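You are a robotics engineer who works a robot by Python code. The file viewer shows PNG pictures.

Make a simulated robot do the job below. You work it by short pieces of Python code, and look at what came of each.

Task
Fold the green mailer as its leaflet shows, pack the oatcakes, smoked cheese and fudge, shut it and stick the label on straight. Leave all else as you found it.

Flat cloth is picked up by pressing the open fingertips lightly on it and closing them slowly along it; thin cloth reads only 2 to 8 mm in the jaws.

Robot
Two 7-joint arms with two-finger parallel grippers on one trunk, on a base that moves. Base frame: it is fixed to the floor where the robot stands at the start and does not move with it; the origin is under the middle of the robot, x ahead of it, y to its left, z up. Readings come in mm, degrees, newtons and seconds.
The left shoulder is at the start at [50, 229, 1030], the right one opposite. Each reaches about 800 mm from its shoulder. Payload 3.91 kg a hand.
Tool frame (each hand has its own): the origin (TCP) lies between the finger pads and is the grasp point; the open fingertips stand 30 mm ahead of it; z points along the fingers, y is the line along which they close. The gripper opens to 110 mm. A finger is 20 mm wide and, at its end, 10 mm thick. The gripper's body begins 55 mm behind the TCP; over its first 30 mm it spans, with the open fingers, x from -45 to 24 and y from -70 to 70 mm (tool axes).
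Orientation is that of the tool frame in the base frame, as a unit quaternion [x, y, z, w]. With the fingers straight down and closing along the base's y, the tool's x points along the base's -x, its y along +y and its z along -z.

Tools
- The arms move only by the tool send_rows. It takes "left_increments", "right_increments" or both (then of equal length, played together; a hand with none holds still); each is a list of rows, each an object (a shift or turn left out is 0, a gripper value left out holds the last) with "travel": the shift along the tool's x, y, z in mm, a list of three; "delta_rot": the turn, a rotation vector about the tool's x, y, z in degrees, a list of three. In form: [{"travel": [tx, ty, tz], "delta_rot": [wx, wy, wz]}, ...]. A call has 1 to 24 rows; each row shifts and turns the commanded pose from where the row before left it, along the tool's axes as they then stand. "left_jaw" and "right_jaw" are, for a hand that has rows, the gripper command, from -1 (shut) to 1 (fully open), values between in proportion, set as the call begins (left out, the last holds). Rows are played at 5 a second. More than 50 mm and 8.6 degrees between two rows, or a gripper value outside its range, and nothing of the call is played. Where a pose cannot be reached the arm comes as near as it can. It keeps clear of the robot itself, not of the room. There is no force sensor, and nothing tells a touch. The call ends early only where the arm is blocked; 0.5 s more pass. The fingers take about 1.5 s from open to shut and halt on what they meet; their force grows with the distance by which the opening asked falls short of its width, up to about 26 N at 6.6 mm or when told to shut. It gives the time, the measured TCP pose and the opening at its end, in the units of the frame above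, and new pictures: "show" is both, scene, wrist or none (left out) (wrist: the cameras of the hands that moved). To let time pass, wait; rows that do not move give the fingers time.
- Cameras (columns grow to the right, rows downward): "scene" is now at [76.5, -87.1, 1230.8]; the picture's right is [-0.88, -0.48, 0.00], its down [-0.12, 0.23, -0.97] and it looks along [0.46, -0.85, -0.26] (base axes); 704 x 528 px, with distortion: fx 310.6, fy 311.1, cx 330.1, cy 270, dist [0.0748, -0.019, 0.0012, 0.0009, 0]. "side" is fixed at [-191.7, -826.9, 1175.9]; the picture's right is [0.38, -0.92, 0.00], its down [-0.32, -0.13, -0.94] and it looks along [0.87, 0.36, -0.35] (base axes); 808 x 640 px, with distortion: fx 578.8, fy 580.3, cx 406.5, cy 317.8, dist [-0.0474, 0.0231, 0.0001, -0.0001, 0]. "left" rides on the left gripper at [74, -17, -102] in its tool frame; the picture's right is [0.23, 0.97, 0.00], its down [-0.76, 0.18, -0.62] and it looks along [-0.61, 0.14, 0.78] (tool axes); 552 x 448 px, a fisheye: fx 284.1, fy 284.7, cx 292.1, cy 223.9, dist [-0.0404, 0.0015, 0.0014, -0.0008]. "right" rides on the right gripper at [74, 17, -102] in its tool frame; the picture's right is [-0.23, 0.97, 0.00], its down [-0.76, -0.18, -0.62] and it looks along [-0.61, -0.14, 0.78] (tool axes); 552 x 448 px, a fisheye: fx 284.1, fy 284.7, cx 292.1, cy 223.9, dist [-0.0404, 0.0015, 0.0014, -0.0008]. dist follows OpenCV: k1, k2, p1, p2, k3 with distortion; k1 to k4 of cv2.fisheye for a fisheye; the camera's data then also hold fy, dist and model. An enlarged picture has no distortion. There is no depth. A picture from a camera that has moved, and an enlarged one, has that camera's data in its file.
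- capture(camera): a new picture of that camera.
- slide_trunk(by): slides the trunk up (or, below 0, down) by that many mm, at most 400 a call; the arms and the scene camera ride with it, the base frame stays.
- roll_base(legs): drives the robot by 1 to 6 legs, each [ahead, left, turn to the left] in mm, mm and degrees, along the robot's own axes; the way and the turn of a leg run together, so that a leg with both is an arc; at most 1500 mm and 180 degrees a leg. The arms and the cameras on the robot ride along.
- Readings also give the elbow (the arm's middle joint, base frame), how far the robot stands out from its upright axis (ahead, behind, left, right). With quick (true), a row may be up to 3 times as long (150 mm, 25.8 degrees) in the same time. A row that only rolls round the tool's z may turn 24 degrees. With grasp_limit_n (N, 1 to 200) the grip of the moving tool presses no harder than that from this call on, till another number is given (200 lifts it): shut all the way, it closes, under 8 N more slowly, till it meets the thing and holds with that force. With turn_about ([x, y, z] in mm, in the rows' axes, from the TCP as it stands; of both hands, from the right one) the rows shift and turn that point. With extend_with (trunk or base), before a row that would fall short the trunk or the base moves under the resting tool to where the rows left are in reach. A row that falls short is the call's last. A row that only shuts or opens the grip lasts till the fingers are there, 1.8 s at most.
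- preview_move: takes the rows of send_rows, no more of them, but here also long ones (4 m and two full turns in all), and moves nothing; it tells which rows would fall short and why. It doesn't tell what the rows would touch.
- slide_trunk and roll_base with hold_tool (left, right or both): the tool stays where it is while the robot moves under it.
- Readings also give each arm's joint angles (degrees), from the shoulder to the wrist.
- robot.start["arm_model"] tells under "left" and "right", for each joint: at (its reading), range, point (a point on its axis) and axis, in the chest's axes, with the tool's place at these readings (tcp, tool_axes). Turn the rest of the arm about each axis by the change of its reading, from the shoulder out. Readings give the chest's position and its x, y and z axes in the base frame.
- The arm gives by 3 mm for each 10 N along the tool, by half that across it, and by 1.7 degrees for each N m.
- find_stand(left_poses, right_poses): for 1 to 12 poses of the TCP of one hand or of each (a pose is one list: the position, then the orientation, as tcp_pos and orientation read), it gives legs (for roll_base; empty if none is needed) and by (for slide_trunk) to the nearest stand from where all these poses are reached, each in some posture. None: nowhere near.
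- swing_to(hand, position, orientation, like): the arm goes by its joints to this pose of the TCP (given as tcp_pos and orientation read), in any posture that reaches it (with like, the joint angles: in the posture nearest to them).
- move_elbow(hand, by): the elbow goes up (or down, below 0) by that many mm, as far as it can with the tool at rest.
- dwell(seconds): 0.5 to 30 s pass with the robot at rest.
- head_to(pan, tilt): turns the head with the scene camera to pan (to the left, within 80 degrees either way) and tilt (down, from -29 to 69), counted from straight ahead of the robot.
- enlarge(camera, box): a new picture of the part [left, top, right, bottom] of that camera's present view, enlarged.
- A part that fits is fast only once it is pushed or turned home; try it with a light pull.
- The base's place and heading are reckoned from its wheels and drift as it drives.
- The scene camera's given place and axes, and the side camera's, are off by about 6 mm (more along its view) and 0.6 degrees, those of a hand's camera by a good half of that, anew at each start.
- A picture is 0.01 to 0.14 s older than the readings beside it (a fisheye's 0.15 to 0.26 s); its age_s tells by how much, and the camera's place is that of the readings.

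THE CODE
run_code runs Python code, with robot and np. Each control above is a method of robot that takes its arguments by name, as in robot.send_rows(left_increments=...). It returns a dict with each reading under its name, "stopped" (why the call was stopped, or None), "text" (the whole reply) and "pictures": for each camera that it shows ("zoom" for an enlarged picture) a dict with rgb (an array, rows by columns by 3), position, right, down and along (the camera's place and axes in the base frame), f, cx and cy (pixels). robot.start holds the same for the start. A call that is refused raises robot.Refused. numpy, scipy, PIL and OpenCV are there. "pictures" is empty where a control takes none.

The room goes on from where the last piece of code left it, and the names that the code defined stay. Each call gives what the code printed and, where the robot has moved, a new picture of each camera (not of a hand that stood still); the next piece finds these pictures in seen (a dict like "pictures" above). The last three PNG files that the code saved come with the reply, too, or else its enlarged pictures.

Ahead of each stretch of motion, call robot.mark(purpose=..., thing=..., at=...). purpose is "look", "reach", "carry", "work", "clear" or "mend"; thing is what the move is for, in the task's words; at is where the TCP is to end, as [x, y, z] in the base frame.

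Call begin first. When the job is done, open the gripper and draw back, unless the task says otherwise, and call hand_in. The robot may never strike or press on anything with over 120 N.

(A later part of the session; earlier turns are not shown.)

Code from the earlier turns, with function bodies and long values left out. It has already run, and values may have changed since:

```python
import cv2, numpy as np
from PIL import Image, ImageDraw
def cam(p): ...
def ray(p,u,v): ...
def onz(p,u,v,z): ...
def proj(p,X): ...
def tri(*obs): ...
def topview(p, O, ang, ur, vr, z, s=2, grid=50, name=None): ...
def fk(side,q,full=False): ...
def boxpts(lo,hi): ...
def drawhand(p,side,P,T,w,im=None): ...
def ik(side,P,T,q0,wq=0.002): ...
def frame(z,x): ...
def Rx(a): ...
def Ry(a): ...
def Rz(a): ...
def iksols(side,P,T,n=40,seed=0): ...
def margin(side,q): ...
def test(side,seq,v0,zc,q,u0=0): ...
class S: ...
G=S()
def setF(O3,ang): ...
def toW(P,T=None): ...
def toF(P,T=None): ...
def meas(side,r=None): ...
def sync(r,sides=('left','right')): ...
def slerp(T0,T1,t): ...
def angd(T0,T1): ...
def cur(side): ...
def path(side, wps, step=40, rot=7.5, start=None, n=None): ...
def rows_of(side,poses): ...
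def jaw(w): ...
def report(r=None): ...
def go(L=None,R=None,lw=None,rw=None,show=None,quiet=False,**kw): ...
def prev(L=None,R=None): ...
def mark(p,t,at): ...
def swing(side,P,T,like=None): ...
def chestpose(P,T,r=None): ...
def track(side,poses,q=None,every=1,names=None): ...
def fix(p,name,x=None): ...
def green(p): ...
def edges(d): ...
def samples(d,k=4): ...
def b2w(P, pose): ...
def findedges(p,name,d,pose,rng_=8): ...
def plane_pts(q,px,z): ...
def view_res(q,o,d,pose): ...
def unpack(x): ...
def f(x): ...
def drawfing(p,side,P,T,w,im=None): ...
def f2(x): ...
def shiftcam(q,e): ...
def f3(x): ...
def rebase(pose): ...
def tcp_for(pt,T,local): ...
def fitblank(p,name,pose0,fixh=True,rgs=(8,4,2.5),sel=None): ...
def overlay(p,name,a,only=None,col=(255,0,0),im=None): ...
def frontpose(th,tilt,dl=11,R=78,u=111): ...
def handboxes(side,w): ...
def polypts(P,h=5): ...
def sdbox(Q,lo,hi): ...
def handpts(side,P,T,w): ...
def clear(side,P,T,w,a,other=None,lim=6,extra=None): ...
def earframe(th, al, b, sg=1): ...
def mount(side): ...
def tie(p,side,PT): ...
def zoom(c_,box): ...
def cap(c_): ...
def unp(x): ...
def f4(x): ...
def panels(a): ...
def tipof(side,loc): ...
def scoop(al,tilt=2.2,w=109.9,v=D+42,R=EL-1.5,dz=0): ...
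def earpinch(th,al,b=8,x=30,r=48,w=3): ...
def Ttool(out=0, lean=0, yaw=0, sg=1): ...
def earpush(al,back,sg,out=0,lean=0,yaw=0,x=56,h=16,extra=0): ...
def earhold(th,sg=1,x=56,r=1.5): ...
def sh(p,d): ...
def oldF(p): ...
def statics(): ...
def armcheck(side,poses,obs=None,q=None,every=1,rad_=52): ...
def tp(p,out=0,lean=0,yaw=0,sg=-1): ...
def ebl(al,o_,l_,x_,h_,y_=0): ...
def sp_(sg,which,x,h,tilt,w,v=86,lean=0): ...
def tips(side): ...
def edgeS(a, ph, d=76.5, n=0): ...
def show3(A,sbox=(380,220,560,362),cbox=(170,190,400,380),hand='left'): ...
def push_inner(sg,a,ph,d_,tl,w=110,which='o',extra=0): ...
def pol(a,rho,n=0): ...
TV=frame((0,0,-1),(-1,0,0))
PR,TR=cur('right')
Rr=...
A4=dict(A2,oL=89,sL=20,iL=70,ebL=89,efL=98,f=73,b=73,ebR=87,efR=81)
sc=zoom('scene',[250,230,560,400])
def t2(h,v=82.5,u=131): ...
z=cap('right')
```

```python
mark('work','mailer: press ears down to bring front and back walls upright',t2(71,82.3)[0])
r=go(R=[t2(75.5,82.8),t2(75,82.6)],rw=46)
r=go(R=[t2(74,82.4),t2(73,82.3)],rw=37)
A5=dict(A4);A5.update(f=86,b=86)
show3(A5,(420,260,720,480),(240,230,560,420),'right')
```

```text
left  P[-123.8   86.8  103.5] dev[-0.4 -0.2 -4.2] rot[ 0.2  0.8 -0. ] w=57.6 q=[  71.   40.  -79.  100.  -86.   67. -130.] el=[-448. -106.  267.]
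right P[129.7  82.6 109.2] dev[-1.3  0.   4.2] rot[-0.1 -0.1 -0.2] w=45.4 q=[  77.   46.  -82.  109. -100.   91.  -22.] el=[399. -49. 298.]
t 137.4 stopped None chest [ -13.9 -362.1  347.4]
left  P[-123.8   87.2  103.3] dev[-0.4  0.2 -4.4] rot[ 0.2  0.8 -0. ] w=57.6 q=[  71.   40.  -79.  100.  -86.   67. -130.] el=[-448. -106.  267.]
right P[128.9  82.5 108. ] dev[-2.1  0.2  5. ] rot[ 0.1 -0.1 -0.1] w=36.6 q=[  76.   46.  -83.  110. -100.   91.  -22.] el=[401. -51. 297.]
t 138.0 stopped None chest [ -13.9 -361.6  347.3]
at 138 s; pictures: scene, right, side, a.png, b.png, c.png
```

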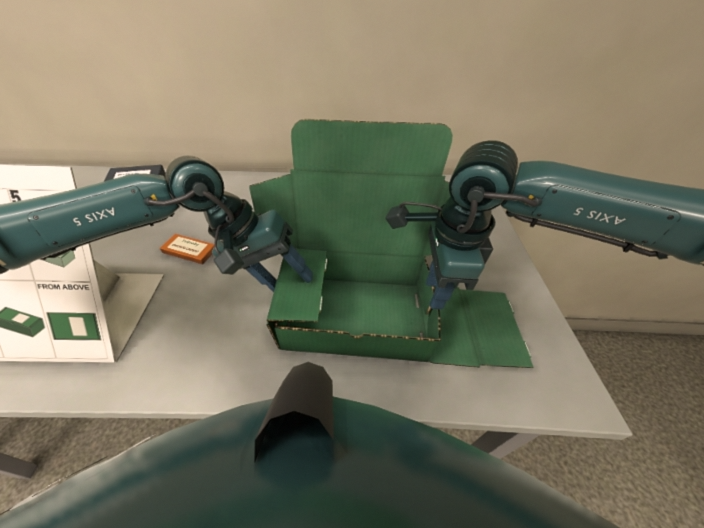

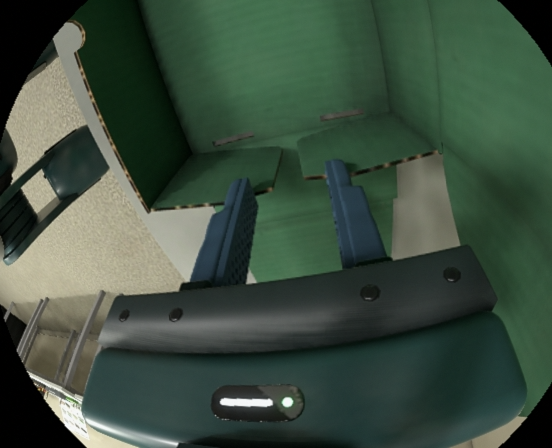

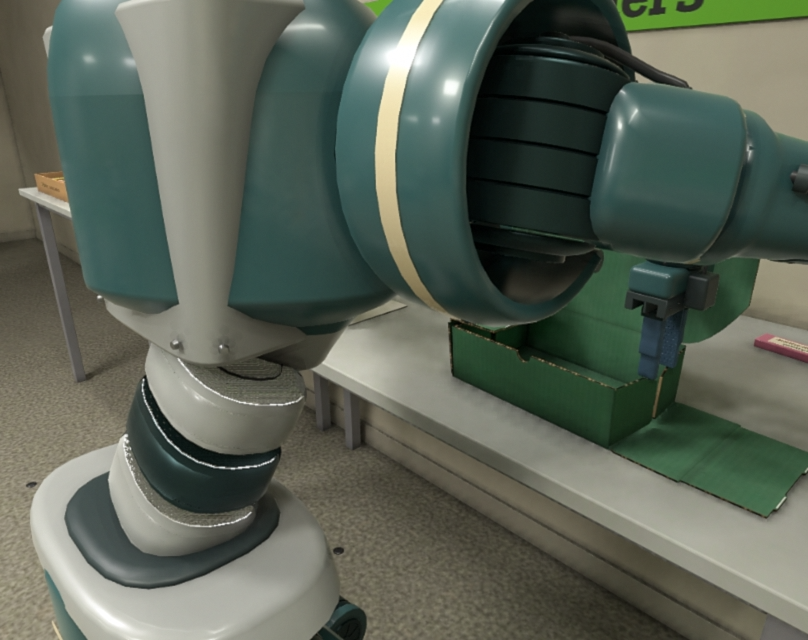

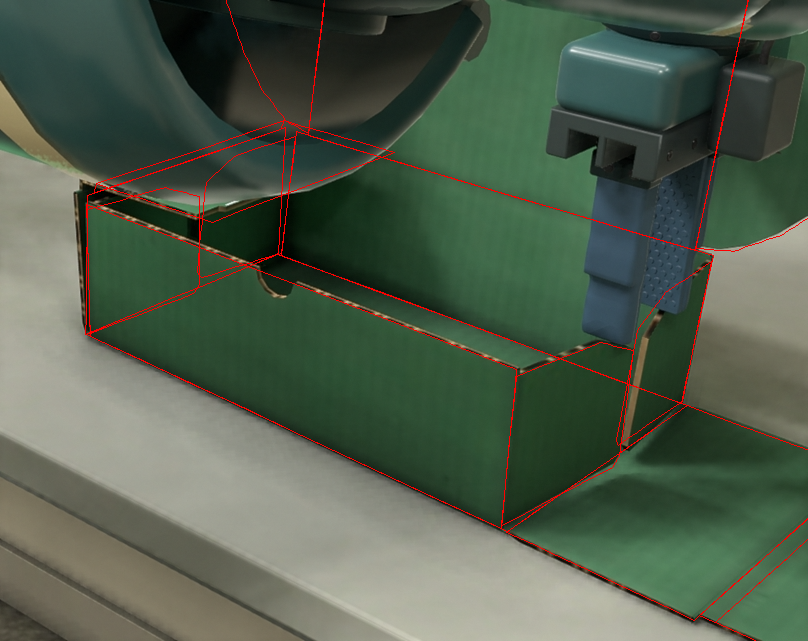

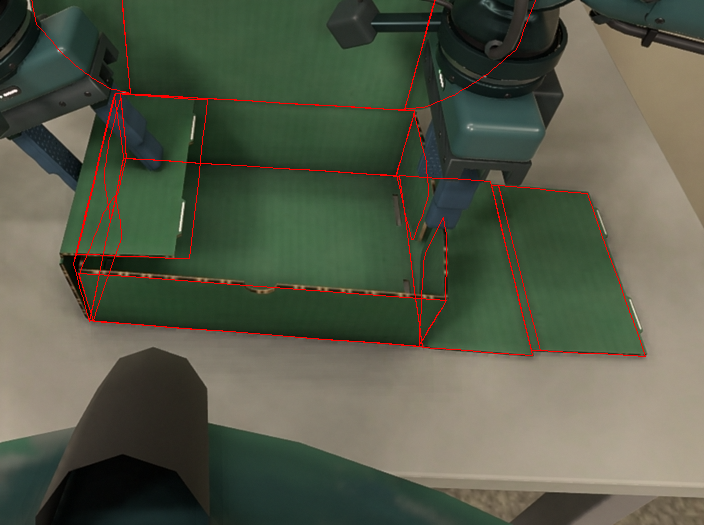

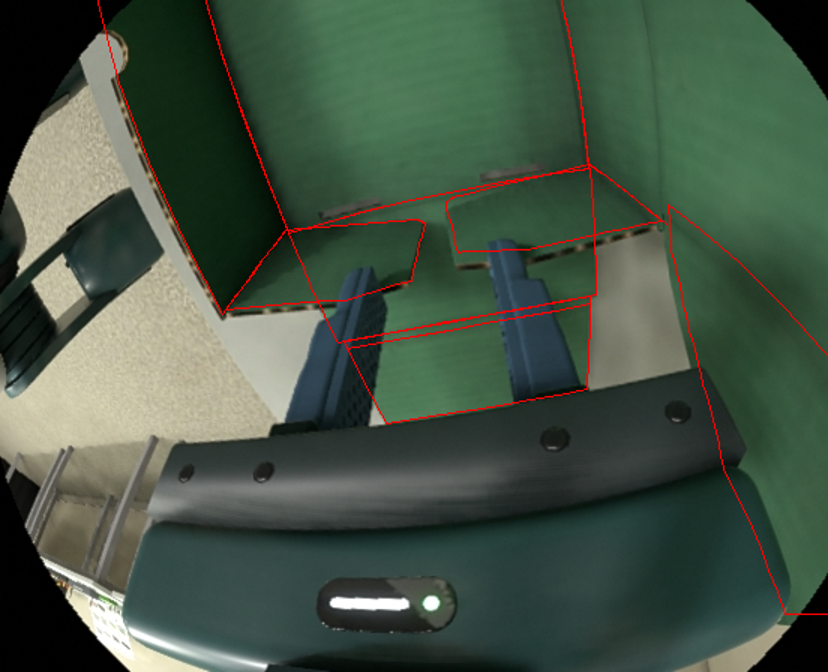

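```python
r=go(R=[t2(72,82.3,u=130),t2(70.5,82.3,u=129.5)],rw=30)
A5.update(f=89,b=89,oL=84.5,sL=20,iL=68,efL=92,ebL=88,ebR=82)
show3(A5,(420,260,720,480),(240,230,560,420),'left')
```

```text
left  P[-123.8   87.   103.5] dev[-0.4  0.  -4.2] rot[0.2 0.9 0. ] w=57.3 q=[  71.   40.  -79.  100.  -86.   67. -130.] el=[-448. -106.  267.]
right P[127.5  81.6 105.1] dev[-2.  -0.7  4.6] rot[-0.1 -0.1 -0.2] w=29.1 q=[  76.   46.  -83.  109. -100.   91.  -22.] el=[395. -47. 294.]
t 138.7 stopped None chest [ -13.8 -362.   347.4]
at 139 s; pictures: scene, right, side, a.png, b.png, c.png
```

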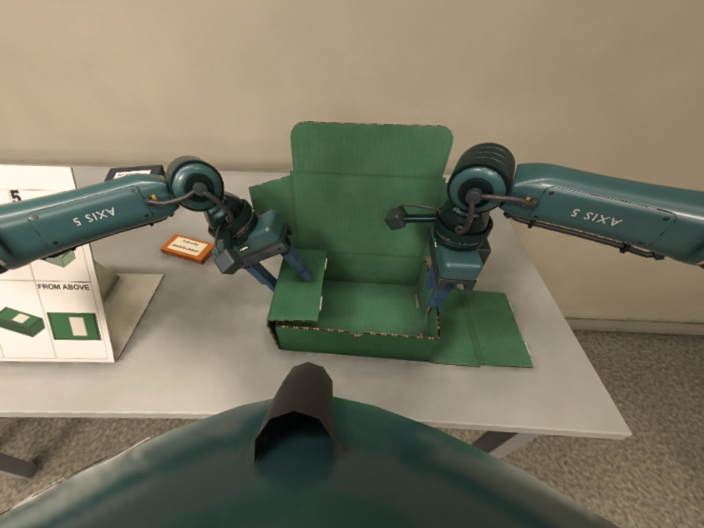

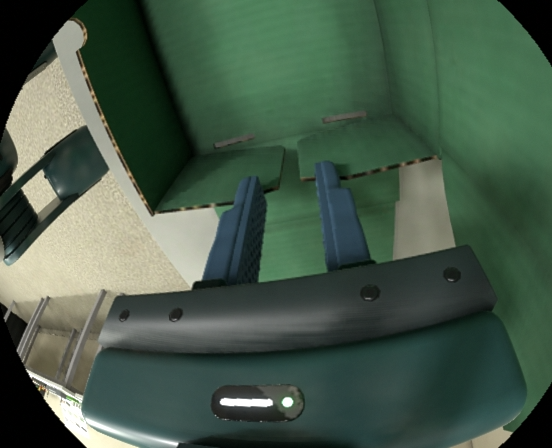

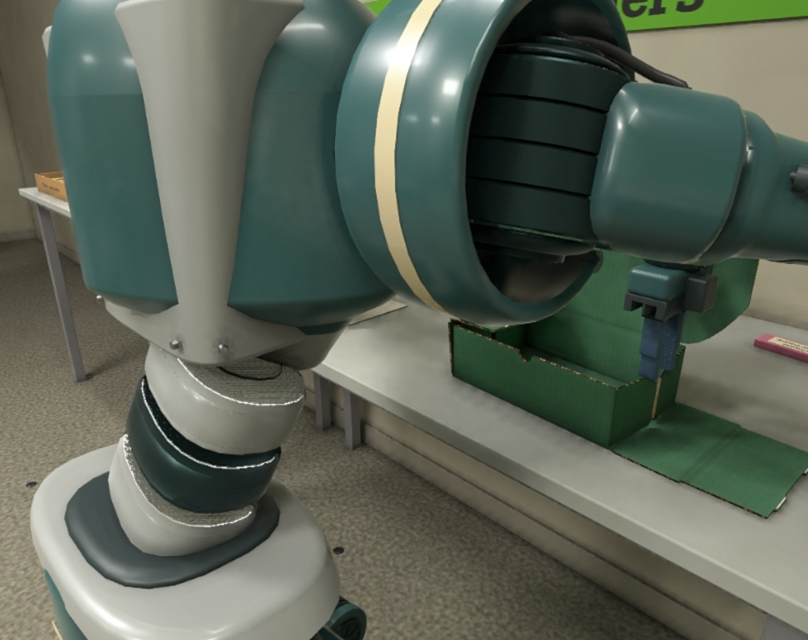

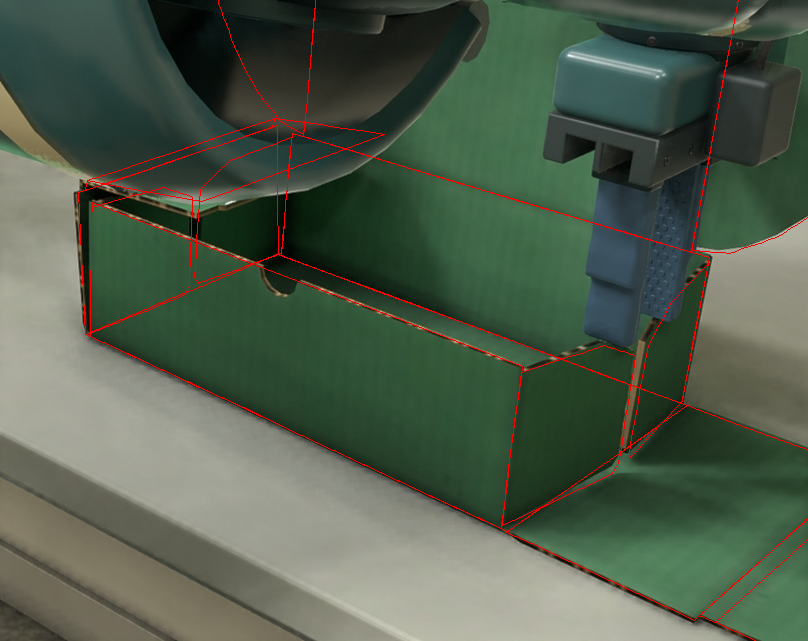

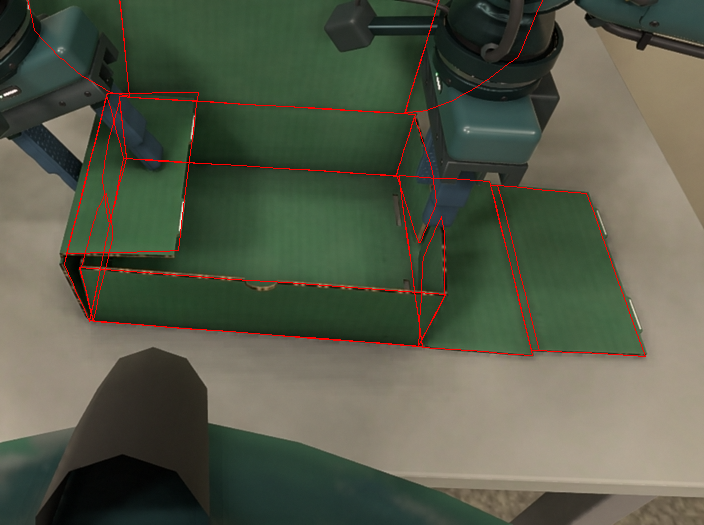

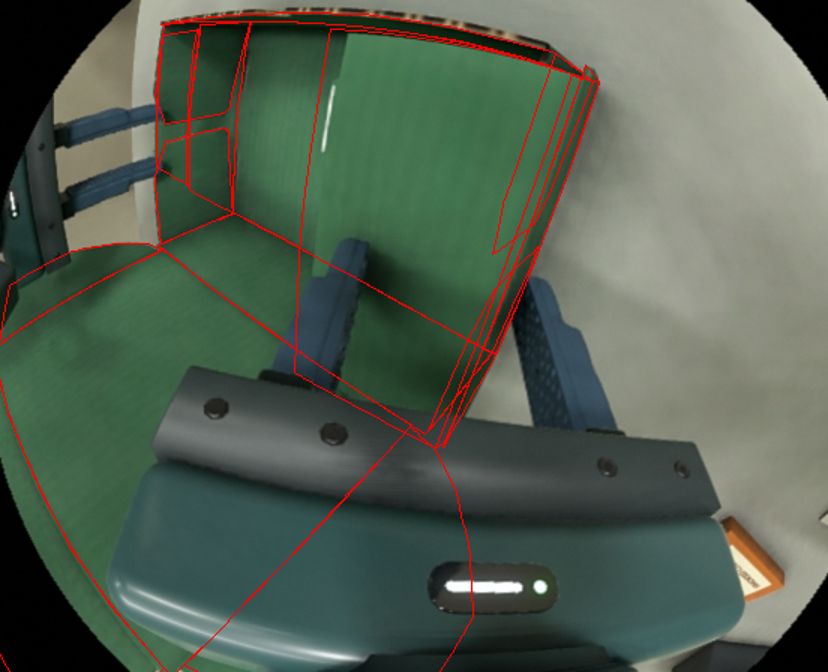

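```python
sync(G.last,('left',))
print(tips('left'))
mark('work','mailer: fold left inner wall over into its slots',sp_(-1,'o',127,30,0,9)[0])
L=[sp_(-1,'o',131.5,61,24,58,v=86.5),sp_(-1,'o',131,59,17,58,v=86),sp_(-1,'o',131,57,11,58,v=85.5),sp_(-1,'o',132,55,7,58,v=85)]
for P,T in L: print(np.round(P,1),clear('left',P,T,58,A5,other=('right',)+tuple(meas('right'))+(29,),lim=4))
r=go(L=L)
print(tips('left'))
A5.update(f=88,b=88,oL=84.5,sL=35,iL=85)
show3(A5,(420,280,560,392),(240,230,460,395),'left')
```

```text
outer tip [-133.5   87.2   63.2] inner tip [-84.   87.1  91.9]
None
[-117.2   86.5  100.2] f+/oL:-1 f-/iL:-6
[-112.    86.    96.2] f+/oL:-1 f+/sL:3 f-/iL:-6
[-108.3   85.5   92. ] f+/oL:-1 f+/sL:1 F+/sL:3 f-/iL:-4 F-/iL:1
[-106.9   85.    88.3] f+/oL:0 F+/oL:2 f+/sL:1 F+/sL:2 f+/iL:4 f-/iL:2 F+/iL:3 F-/iL:-5
left  P[-106.8   85.9   90.2] dev[0.  0.9 1.9] rot[-0.5 -0.1  0.2] w=57.0 q=[  79.   27.  -88.   96.  -97.   82. -116.] el=[-393.  -62.  291.]
right P[127.1  81.5 105.1] dev[-2.4 -0.8  4.6] rot[-0.1 -0.1 -0.2] w=29.1 q=[  76.   46.  -83.  109. -100.   91.  -22.] el=[395. -47. 294.]
t 139.9 stopped None chest [ -13.8 -362.   347.4]
outer tip [-131.4   85.5   56.9] inner tip [-74.9  85.7  63.9]
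None
at 140 s; pictures: scene, left, side, a.png, b.png, c.png
```

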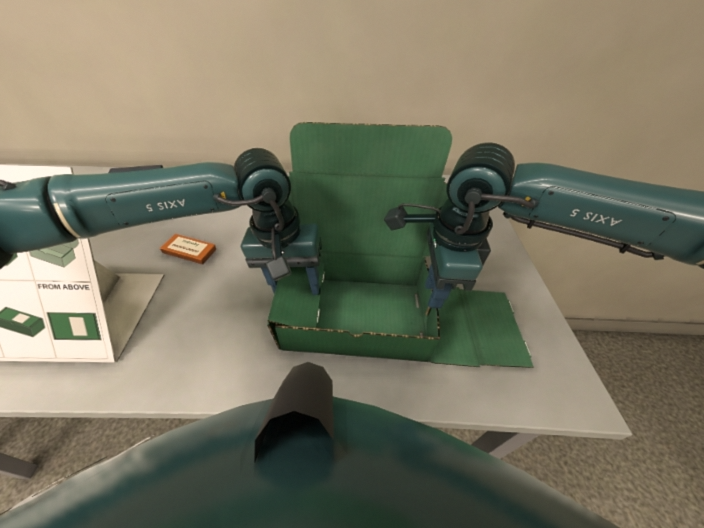

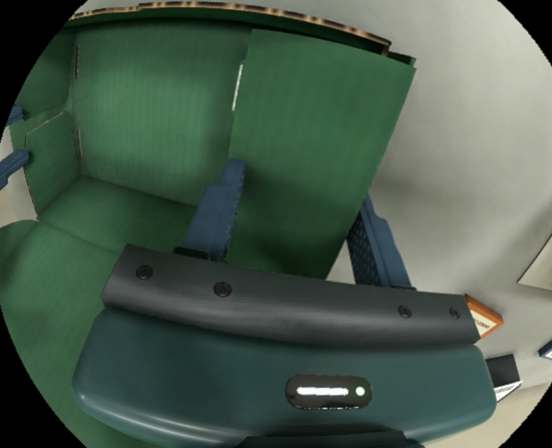

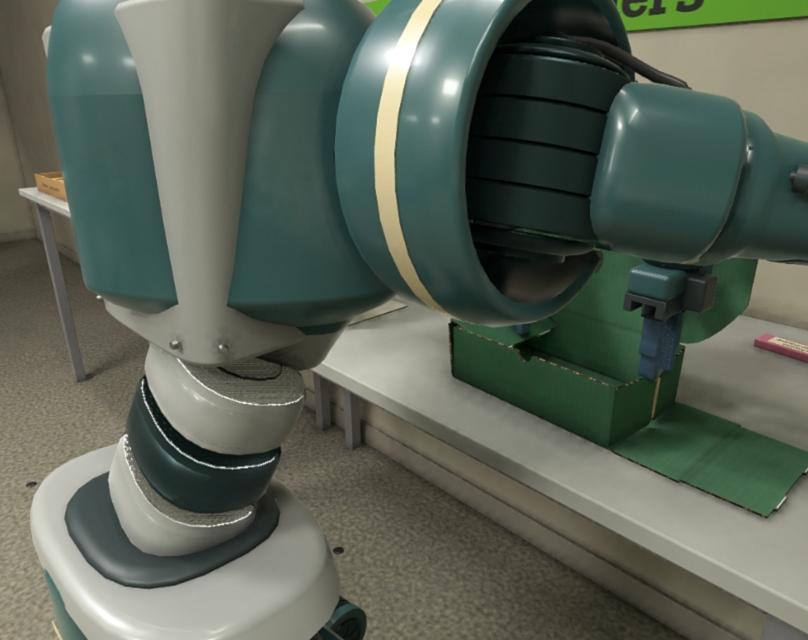

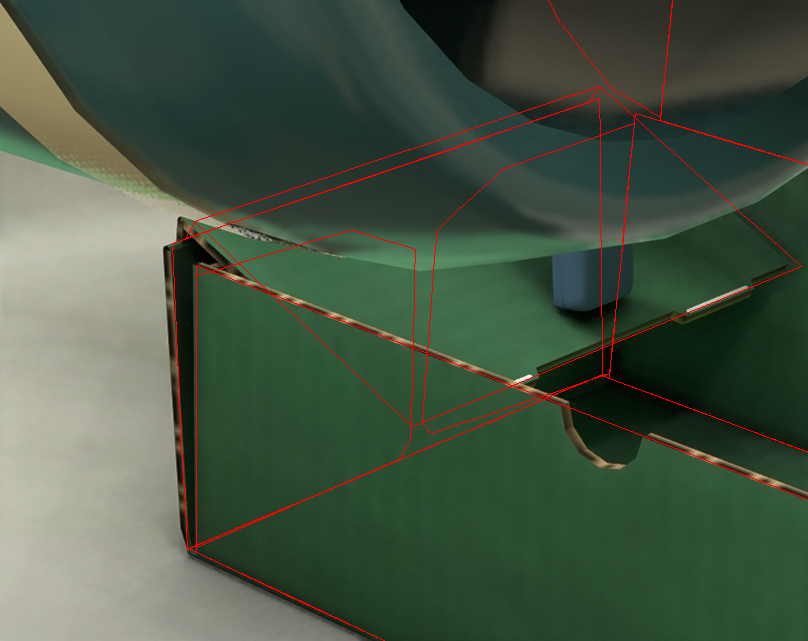

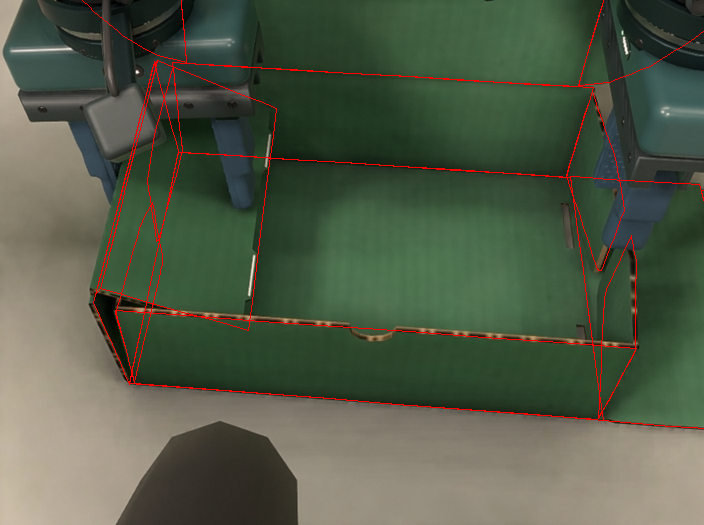

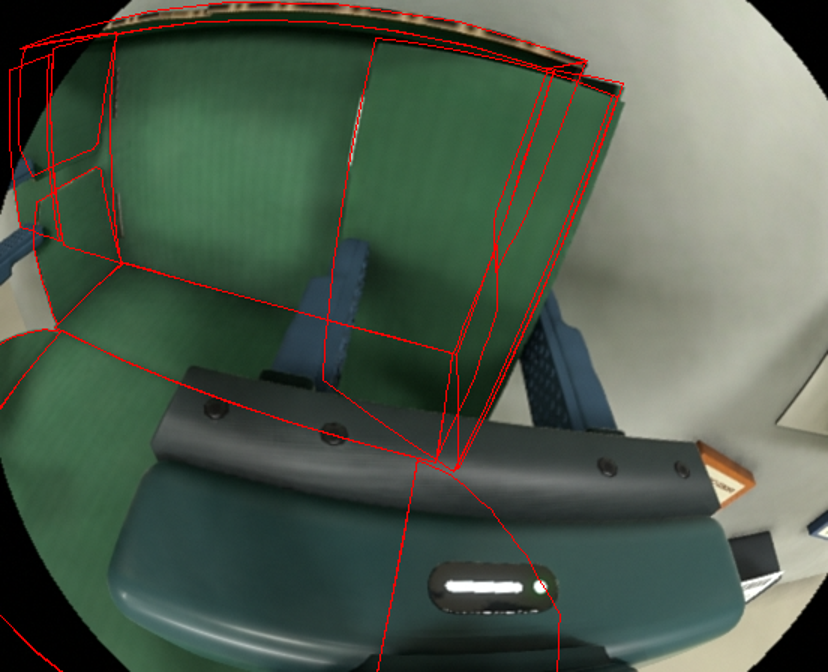

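```python
r=go(L=[sp_(-1,'o',131,52,6,48,v=85),sp_(-1,'o',132,50,5,48,v=84.5)],lw=48)
tips('left')
if abs(r['left']['tcp_pos'][2] if 'left' in r and isinstance(r['left'],dict) else 0)>=0:
    d=meas('left')[0]-cur('left')[0]
print(d)
if np.linalg.norm(d)<4.5:
    r=go(L=[sp_(-1,'o',130,46,4,38,v=84),sp_(-1,'o',131,43,3,38,v=84)],lw=38)
    tips('left')
A5.update(f=88,b=88,oL=86,sL=45,iL=99)
show3(A5,(420,280,560,392),(240,230,460,395),'left')
```

```text
left  P[-110.3   84.3   84.1] dev[ 0.4 -0.2  2.1] rot[-0.2 -0.3  0.3] w=46.0 q=[  79.   27.  -89.   96.  -98.   82. -115.] el=[-390.  -59.  293.]
right P[127.1  81.5 105. ] dev[-2.4 -0.8  4.5] rot[-0.1 -0.1 -0.2] w=28.9 q=[  76.   46.  -83.  109. -100.   91.  -22.] el=[395. -47. 294.]
t 140.7 stopped None chest [ -13.8 -362.   347.4]
outer tip [-130.4   84.1   52.1] inner tip [-84.6  84.4  56.4]
[ 700.81 -727.4   800.52]
at 141 s; pictures: scene, left, side, a.png, b.png, c.png
```

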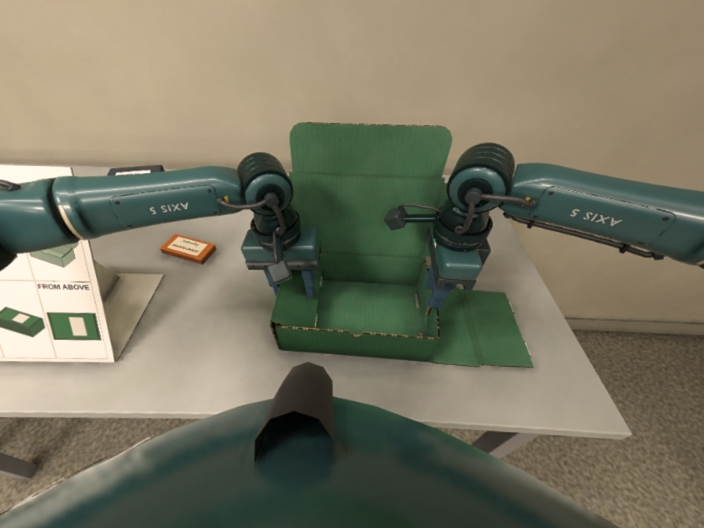

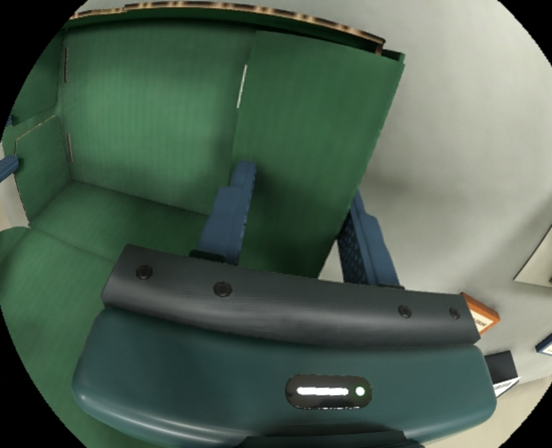

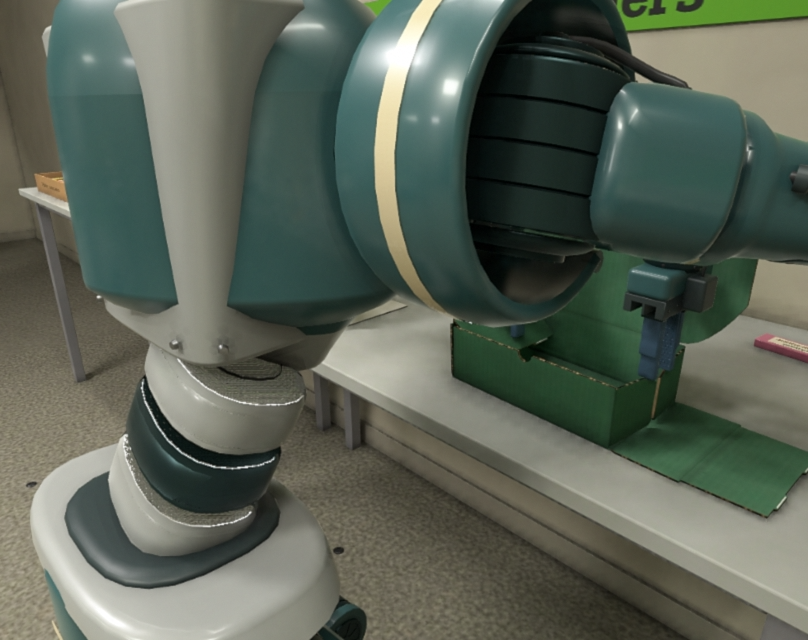

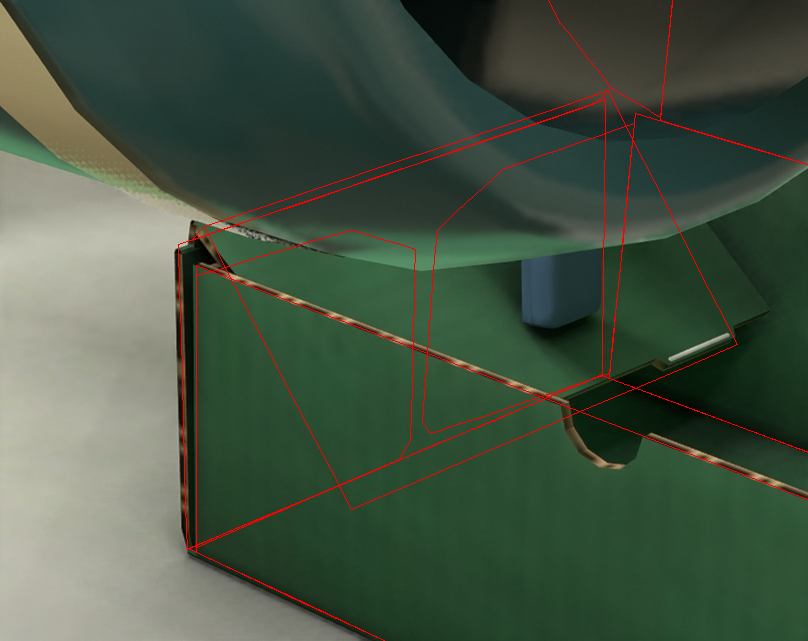

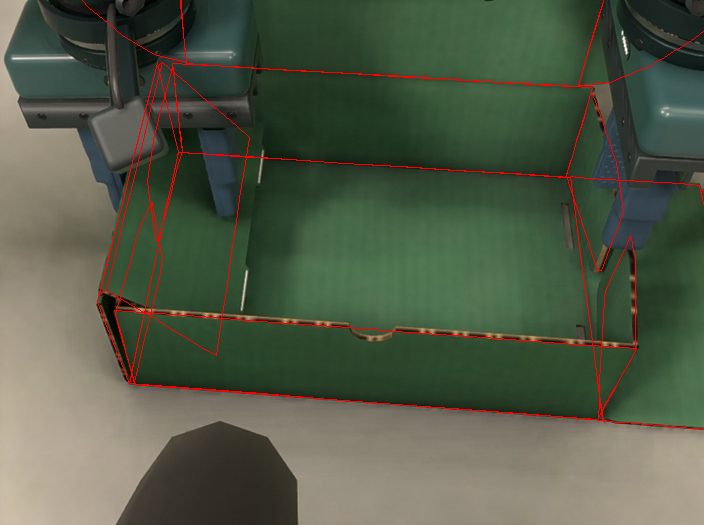

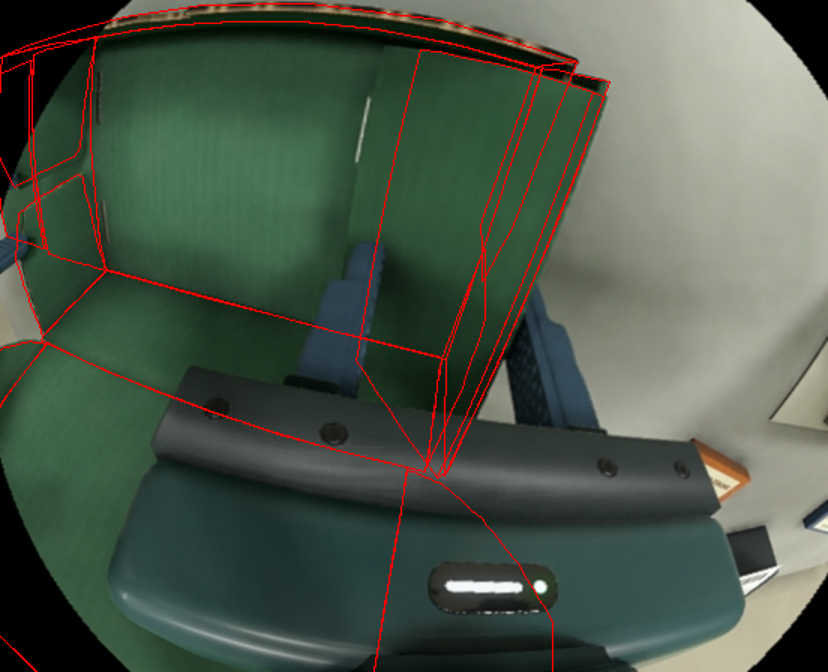

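```python
def dev(side): return toF(meas(side)[0])-cur(side)[0]
print(dev('left'))
steps=[(38,[(130,45,4),(131,42,3)]),(28,[(128.7,38,2),(130,35,1.5)]),(19,[(127.5,32,1),(128.7,30,0.5)])]
for w,ps in steps:
    r=go(L=[sp_(-1,'o',x,h,t,w,v=83) for x,h,t in ps],lw=w)
    tips('left')
    if np.linalg.norm(dev('left'))>4.5 or r['stopped']: break
A5.update(f=88,b=88,oL=88,sL=60,iL=110)
show3(A5,(420,280,560,392),(240,230,460,395),'left')
```

```text
[ 0.4  -0.19  2.12]
left  P[-113.    82.3   73.8] dev[ 0.6 -0.7  0.8] rot[-0.2 -0.3  0.3] w=38.0 q=[  79.   26.  -91.   96.  -99.   83. -114.] el=[-391.  -58.  291.]
right P[127.2  81.6 105. ] dev[-2.3 -0.7  4.5] rot[-0.1 -0.1 -0.2] w=28.7 q=[  76.   46.  -83.  109. -100.   91.  -22.] el=[395. -47. 294.]
t 141.3 stopped None chest [ -13.7 -362.1  347.3]
outer tip [-130.2   82.1   42.7] inner tip [-92.3  82.4  45. ]
left  P[-114.8   81.7   69.1] dev[ 2.  -1.3  3.7] rot[-0.2 -0.7 -0. ] w=28.7 q=[  78.   26.  -91.   95. -100.   83. -115.] el=[-383.  -58.  289.]
right P[127.2  81.6 105. ] dev[-2.3 -0.7  4.5] rot[ 0.   0.  -0.2] w=29.4 q=[  76.   46.  -83.  109. -100.   91.  -22.] el=[395. -47. 294.]
t 142.0 stopped None chest [ -13.6 -362.3  347.5]
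outer tip [-128.    81.6   38.6] inner tip [-99.4  81.6  39.7]
left  P[-118.1   82.3   65.2] dev[ 1.3 -0.7  5.1] rot[-0.  -0.3  0. ] w=20.5 q=[  78.   25.  -92.   95. -101.   83. -114.] el=[-384.  -58.  289.]
right P[127.2  81.6 105.1] dev[-2.3 -0.7  4.6] rot[ 0.   0.  -0.2] w=29.3 q=[  76.   46.  -83.  109. -100.   91.  -22.] el=[395. -47. 294.]
t 142.9 stopped None chest [ -13.5 -362.4  347.4]
outer tip [-127.9   82.3   35.1] inner tip [-107.4   82.3   35.4]
at 144 s; pictures: scene, left, side, a.png, b.png, c.png
```

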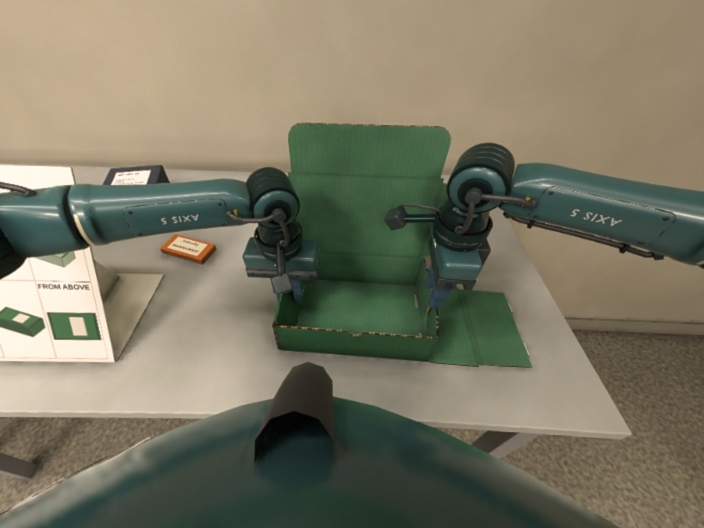

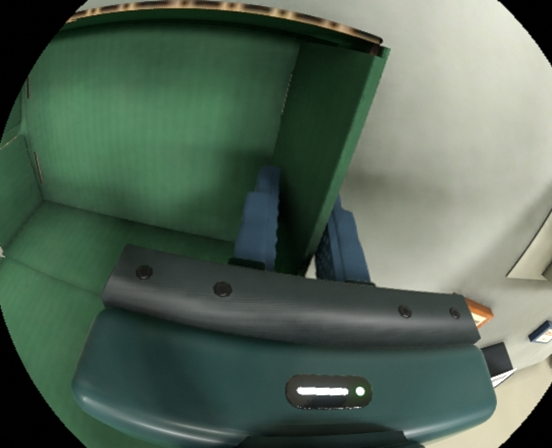

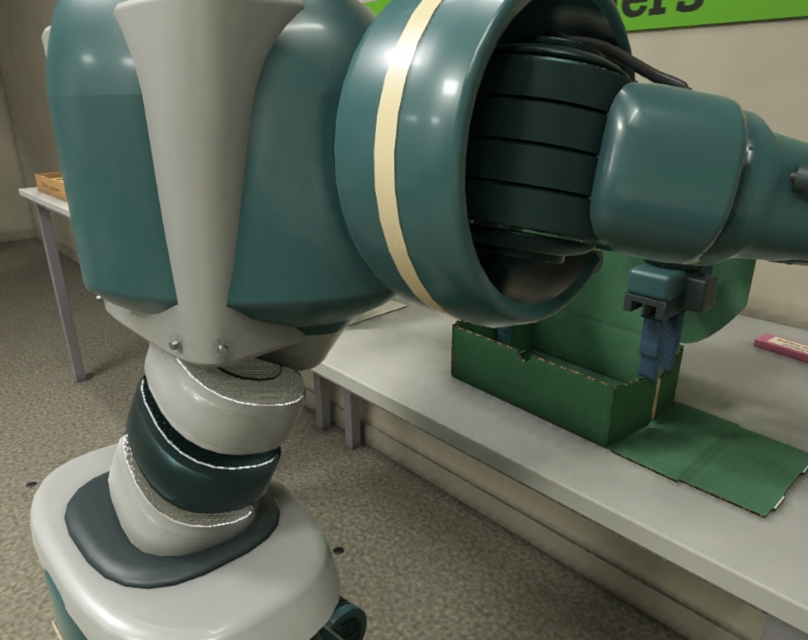

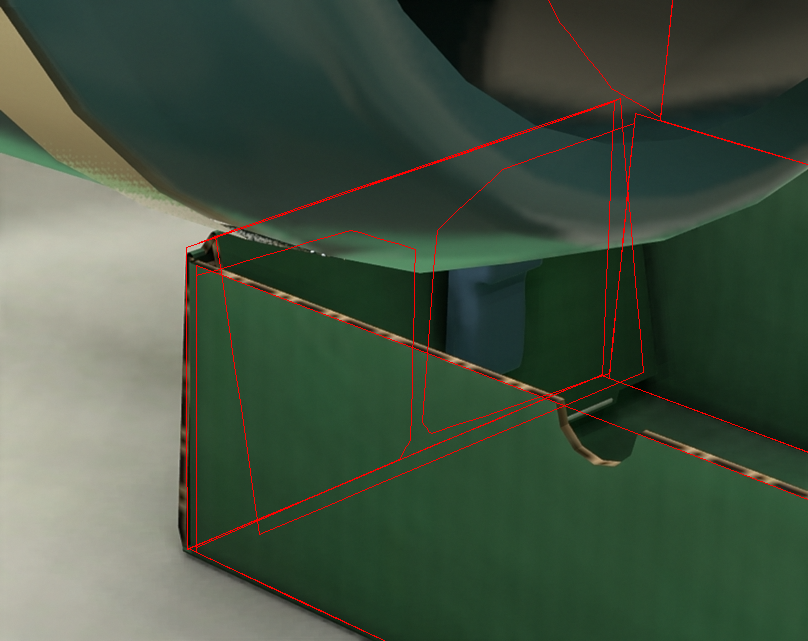

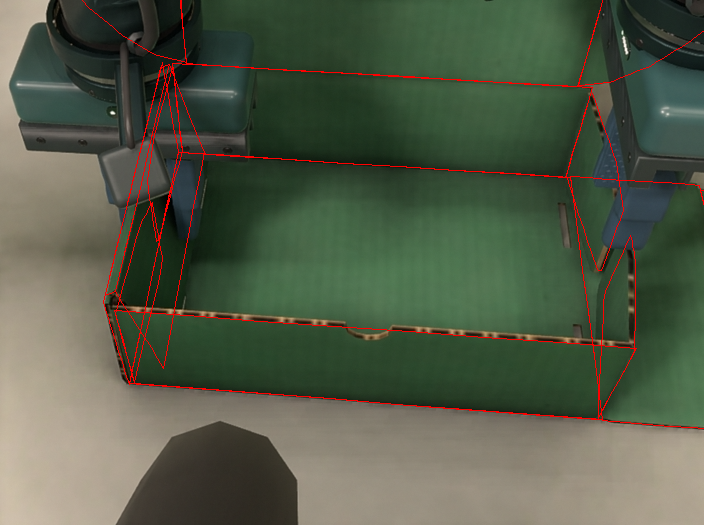

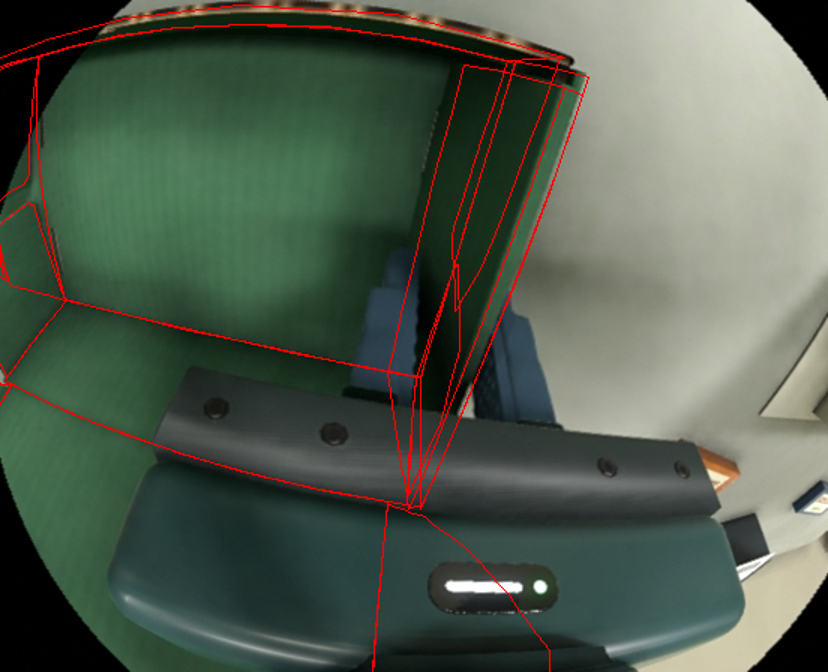

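```python
p=zoom('scene',[250,230,560,400])
res=fitblank(p,'scene',(0,0,0,3.8),sel=lambda u,v:3<v<162 and u>0)
print(res)
from PIL import Image
z=zoom('side',[440,305,490,345]); Image.fromarray(z['rgb']).save('a.png')
z=zoom('left',[240,10,430,164]); Image.fromarray(z['rgb']).save('b.png')
```

```text
scene 41 [-1.2 -0.4  0.3  3.8] 0.27
[-1.2  -0.37  0.25  3.8 ]
at 144 s; pictures: a.png, b.png
```

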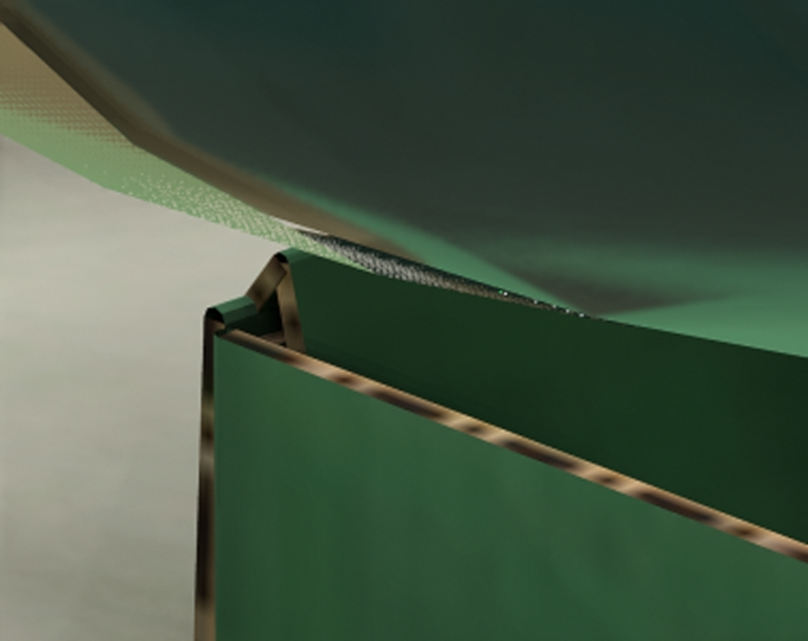

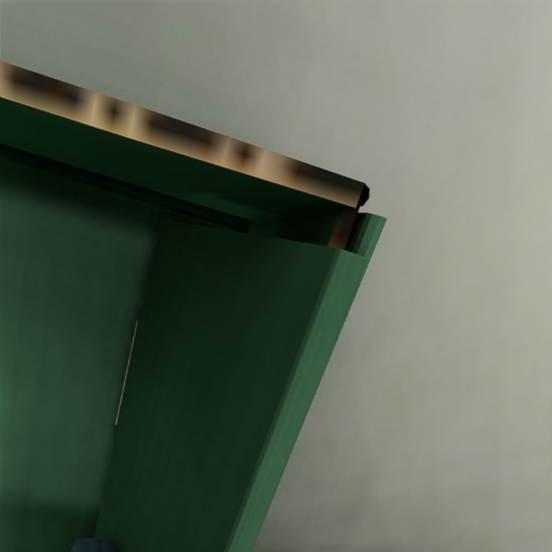

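```python
T0=sp_(-1,'o',127,30,0,9)[1]
r=go(L=[(np.array([-122.0,82.5,60.]),T0),(np.array([-123.6,82.5,59.]),T0),(np.array([-123.6,82.5,58.]),T0)],lw=0,grasp_limit_n=10)
tips('left')
z=zoom('side',[440,305,490,345]); Image.fromarray(z['rgb']).save('a.png')
z=zoom('left',[240,10,430,164]); Image.fromarray(z['rgb']).save('b.png')
z=zoom('scene',[260,270,340,360]); Image.fromarray(z['rgb']).save('c.png')
```

```text
left  P[-118.1   82.1   63.2] dev[ 5.5 -0.4  5.2] rot[ 0.1 -0.8 -0.1] w=16.2 q=[  78.   26.  -92.   95. -101.   83. -115.] el=[-385.  -58.  288.]
right P[127.3  81.6 105.2] dev[-2.2 -0.7  4.7] rot[ 0.   0.  -0.2] w=30.2 q=[  76.   46.  -83.  109. -100.   91.  -22.] el=[395. -47. 294.]
t 144.6 stopped None chest [ -13.5 -362.4  347.4]
outer tip [-125.8   82.2   33.1] inner tip [-109.6   82.1   33.3]
at 147 s; pictures: scene, left, side, a.png, b.png, c.png
```

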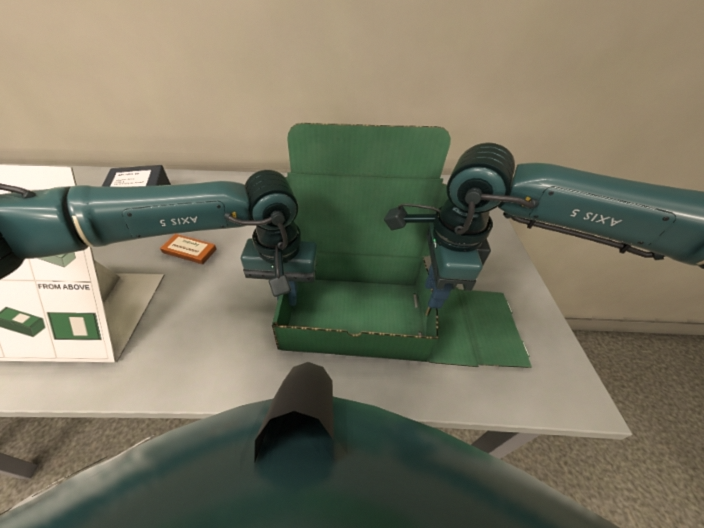

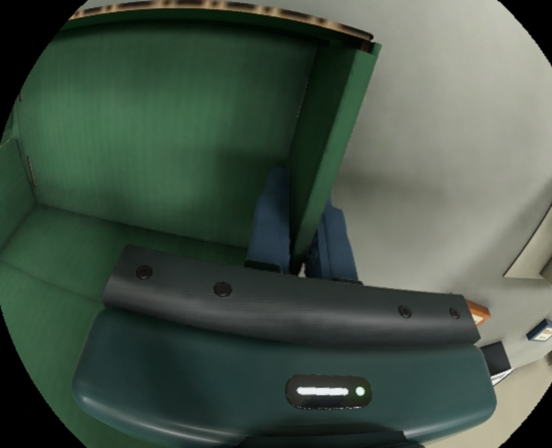

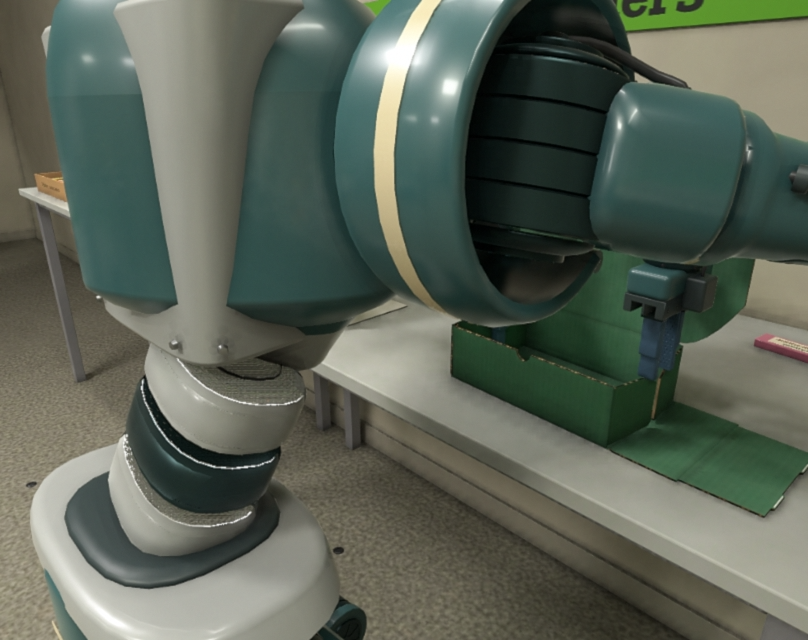

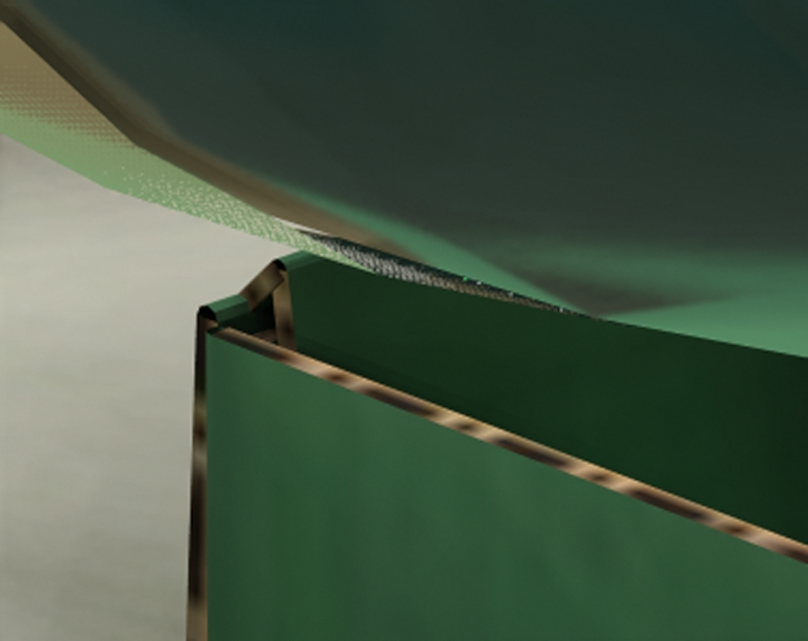

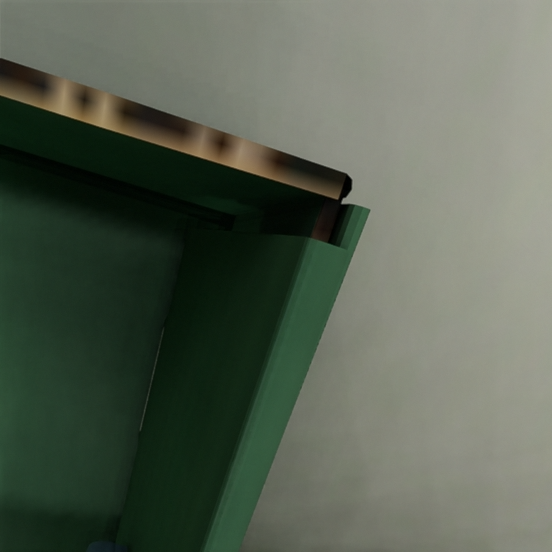

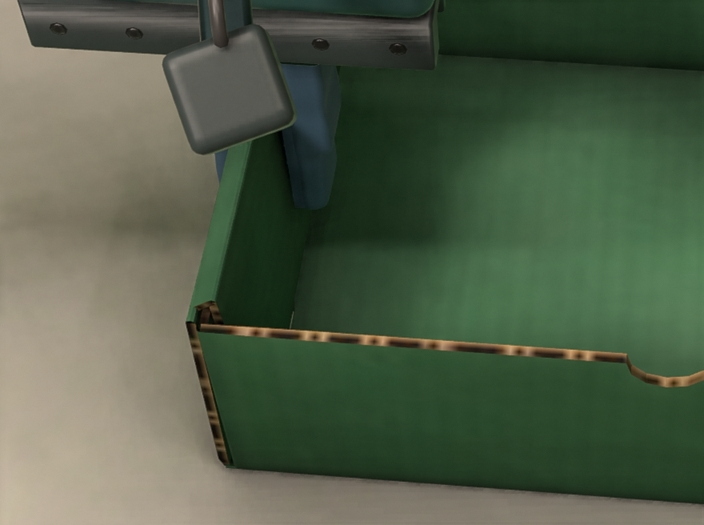

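```python
p=zoom('scene',[250,230,560,400])
res=fitblank(p,'scene',(0,0,0,3.8),sel=lambda u,v:3<v<162 and u>0)
A6=dict(A5);A6.update(u=res[0],v=res[1],yaw=res[2],f=89,b=89,oL=90,sL=55,iL=115)
z=zoom('side',[440,300,560,395]); im=overlay(z,'side',A6); 
print(type(im))
Image.fromarray(z['rgb']).save('a.png')
z2=zoom('left',[240,10,430,300]); Image.fromarray(z2['rgb']).save('b.png')
(im if isinstance(im,Image.Image) else Image.fromarray(im)).save('c.png')
```

```text
scene 40 [-2.1 -0.4  0.3  3.8] 0.21
<class 'PIL.Image.Image'>
at 147 s; pictures: a.png, b.png, c.png
```

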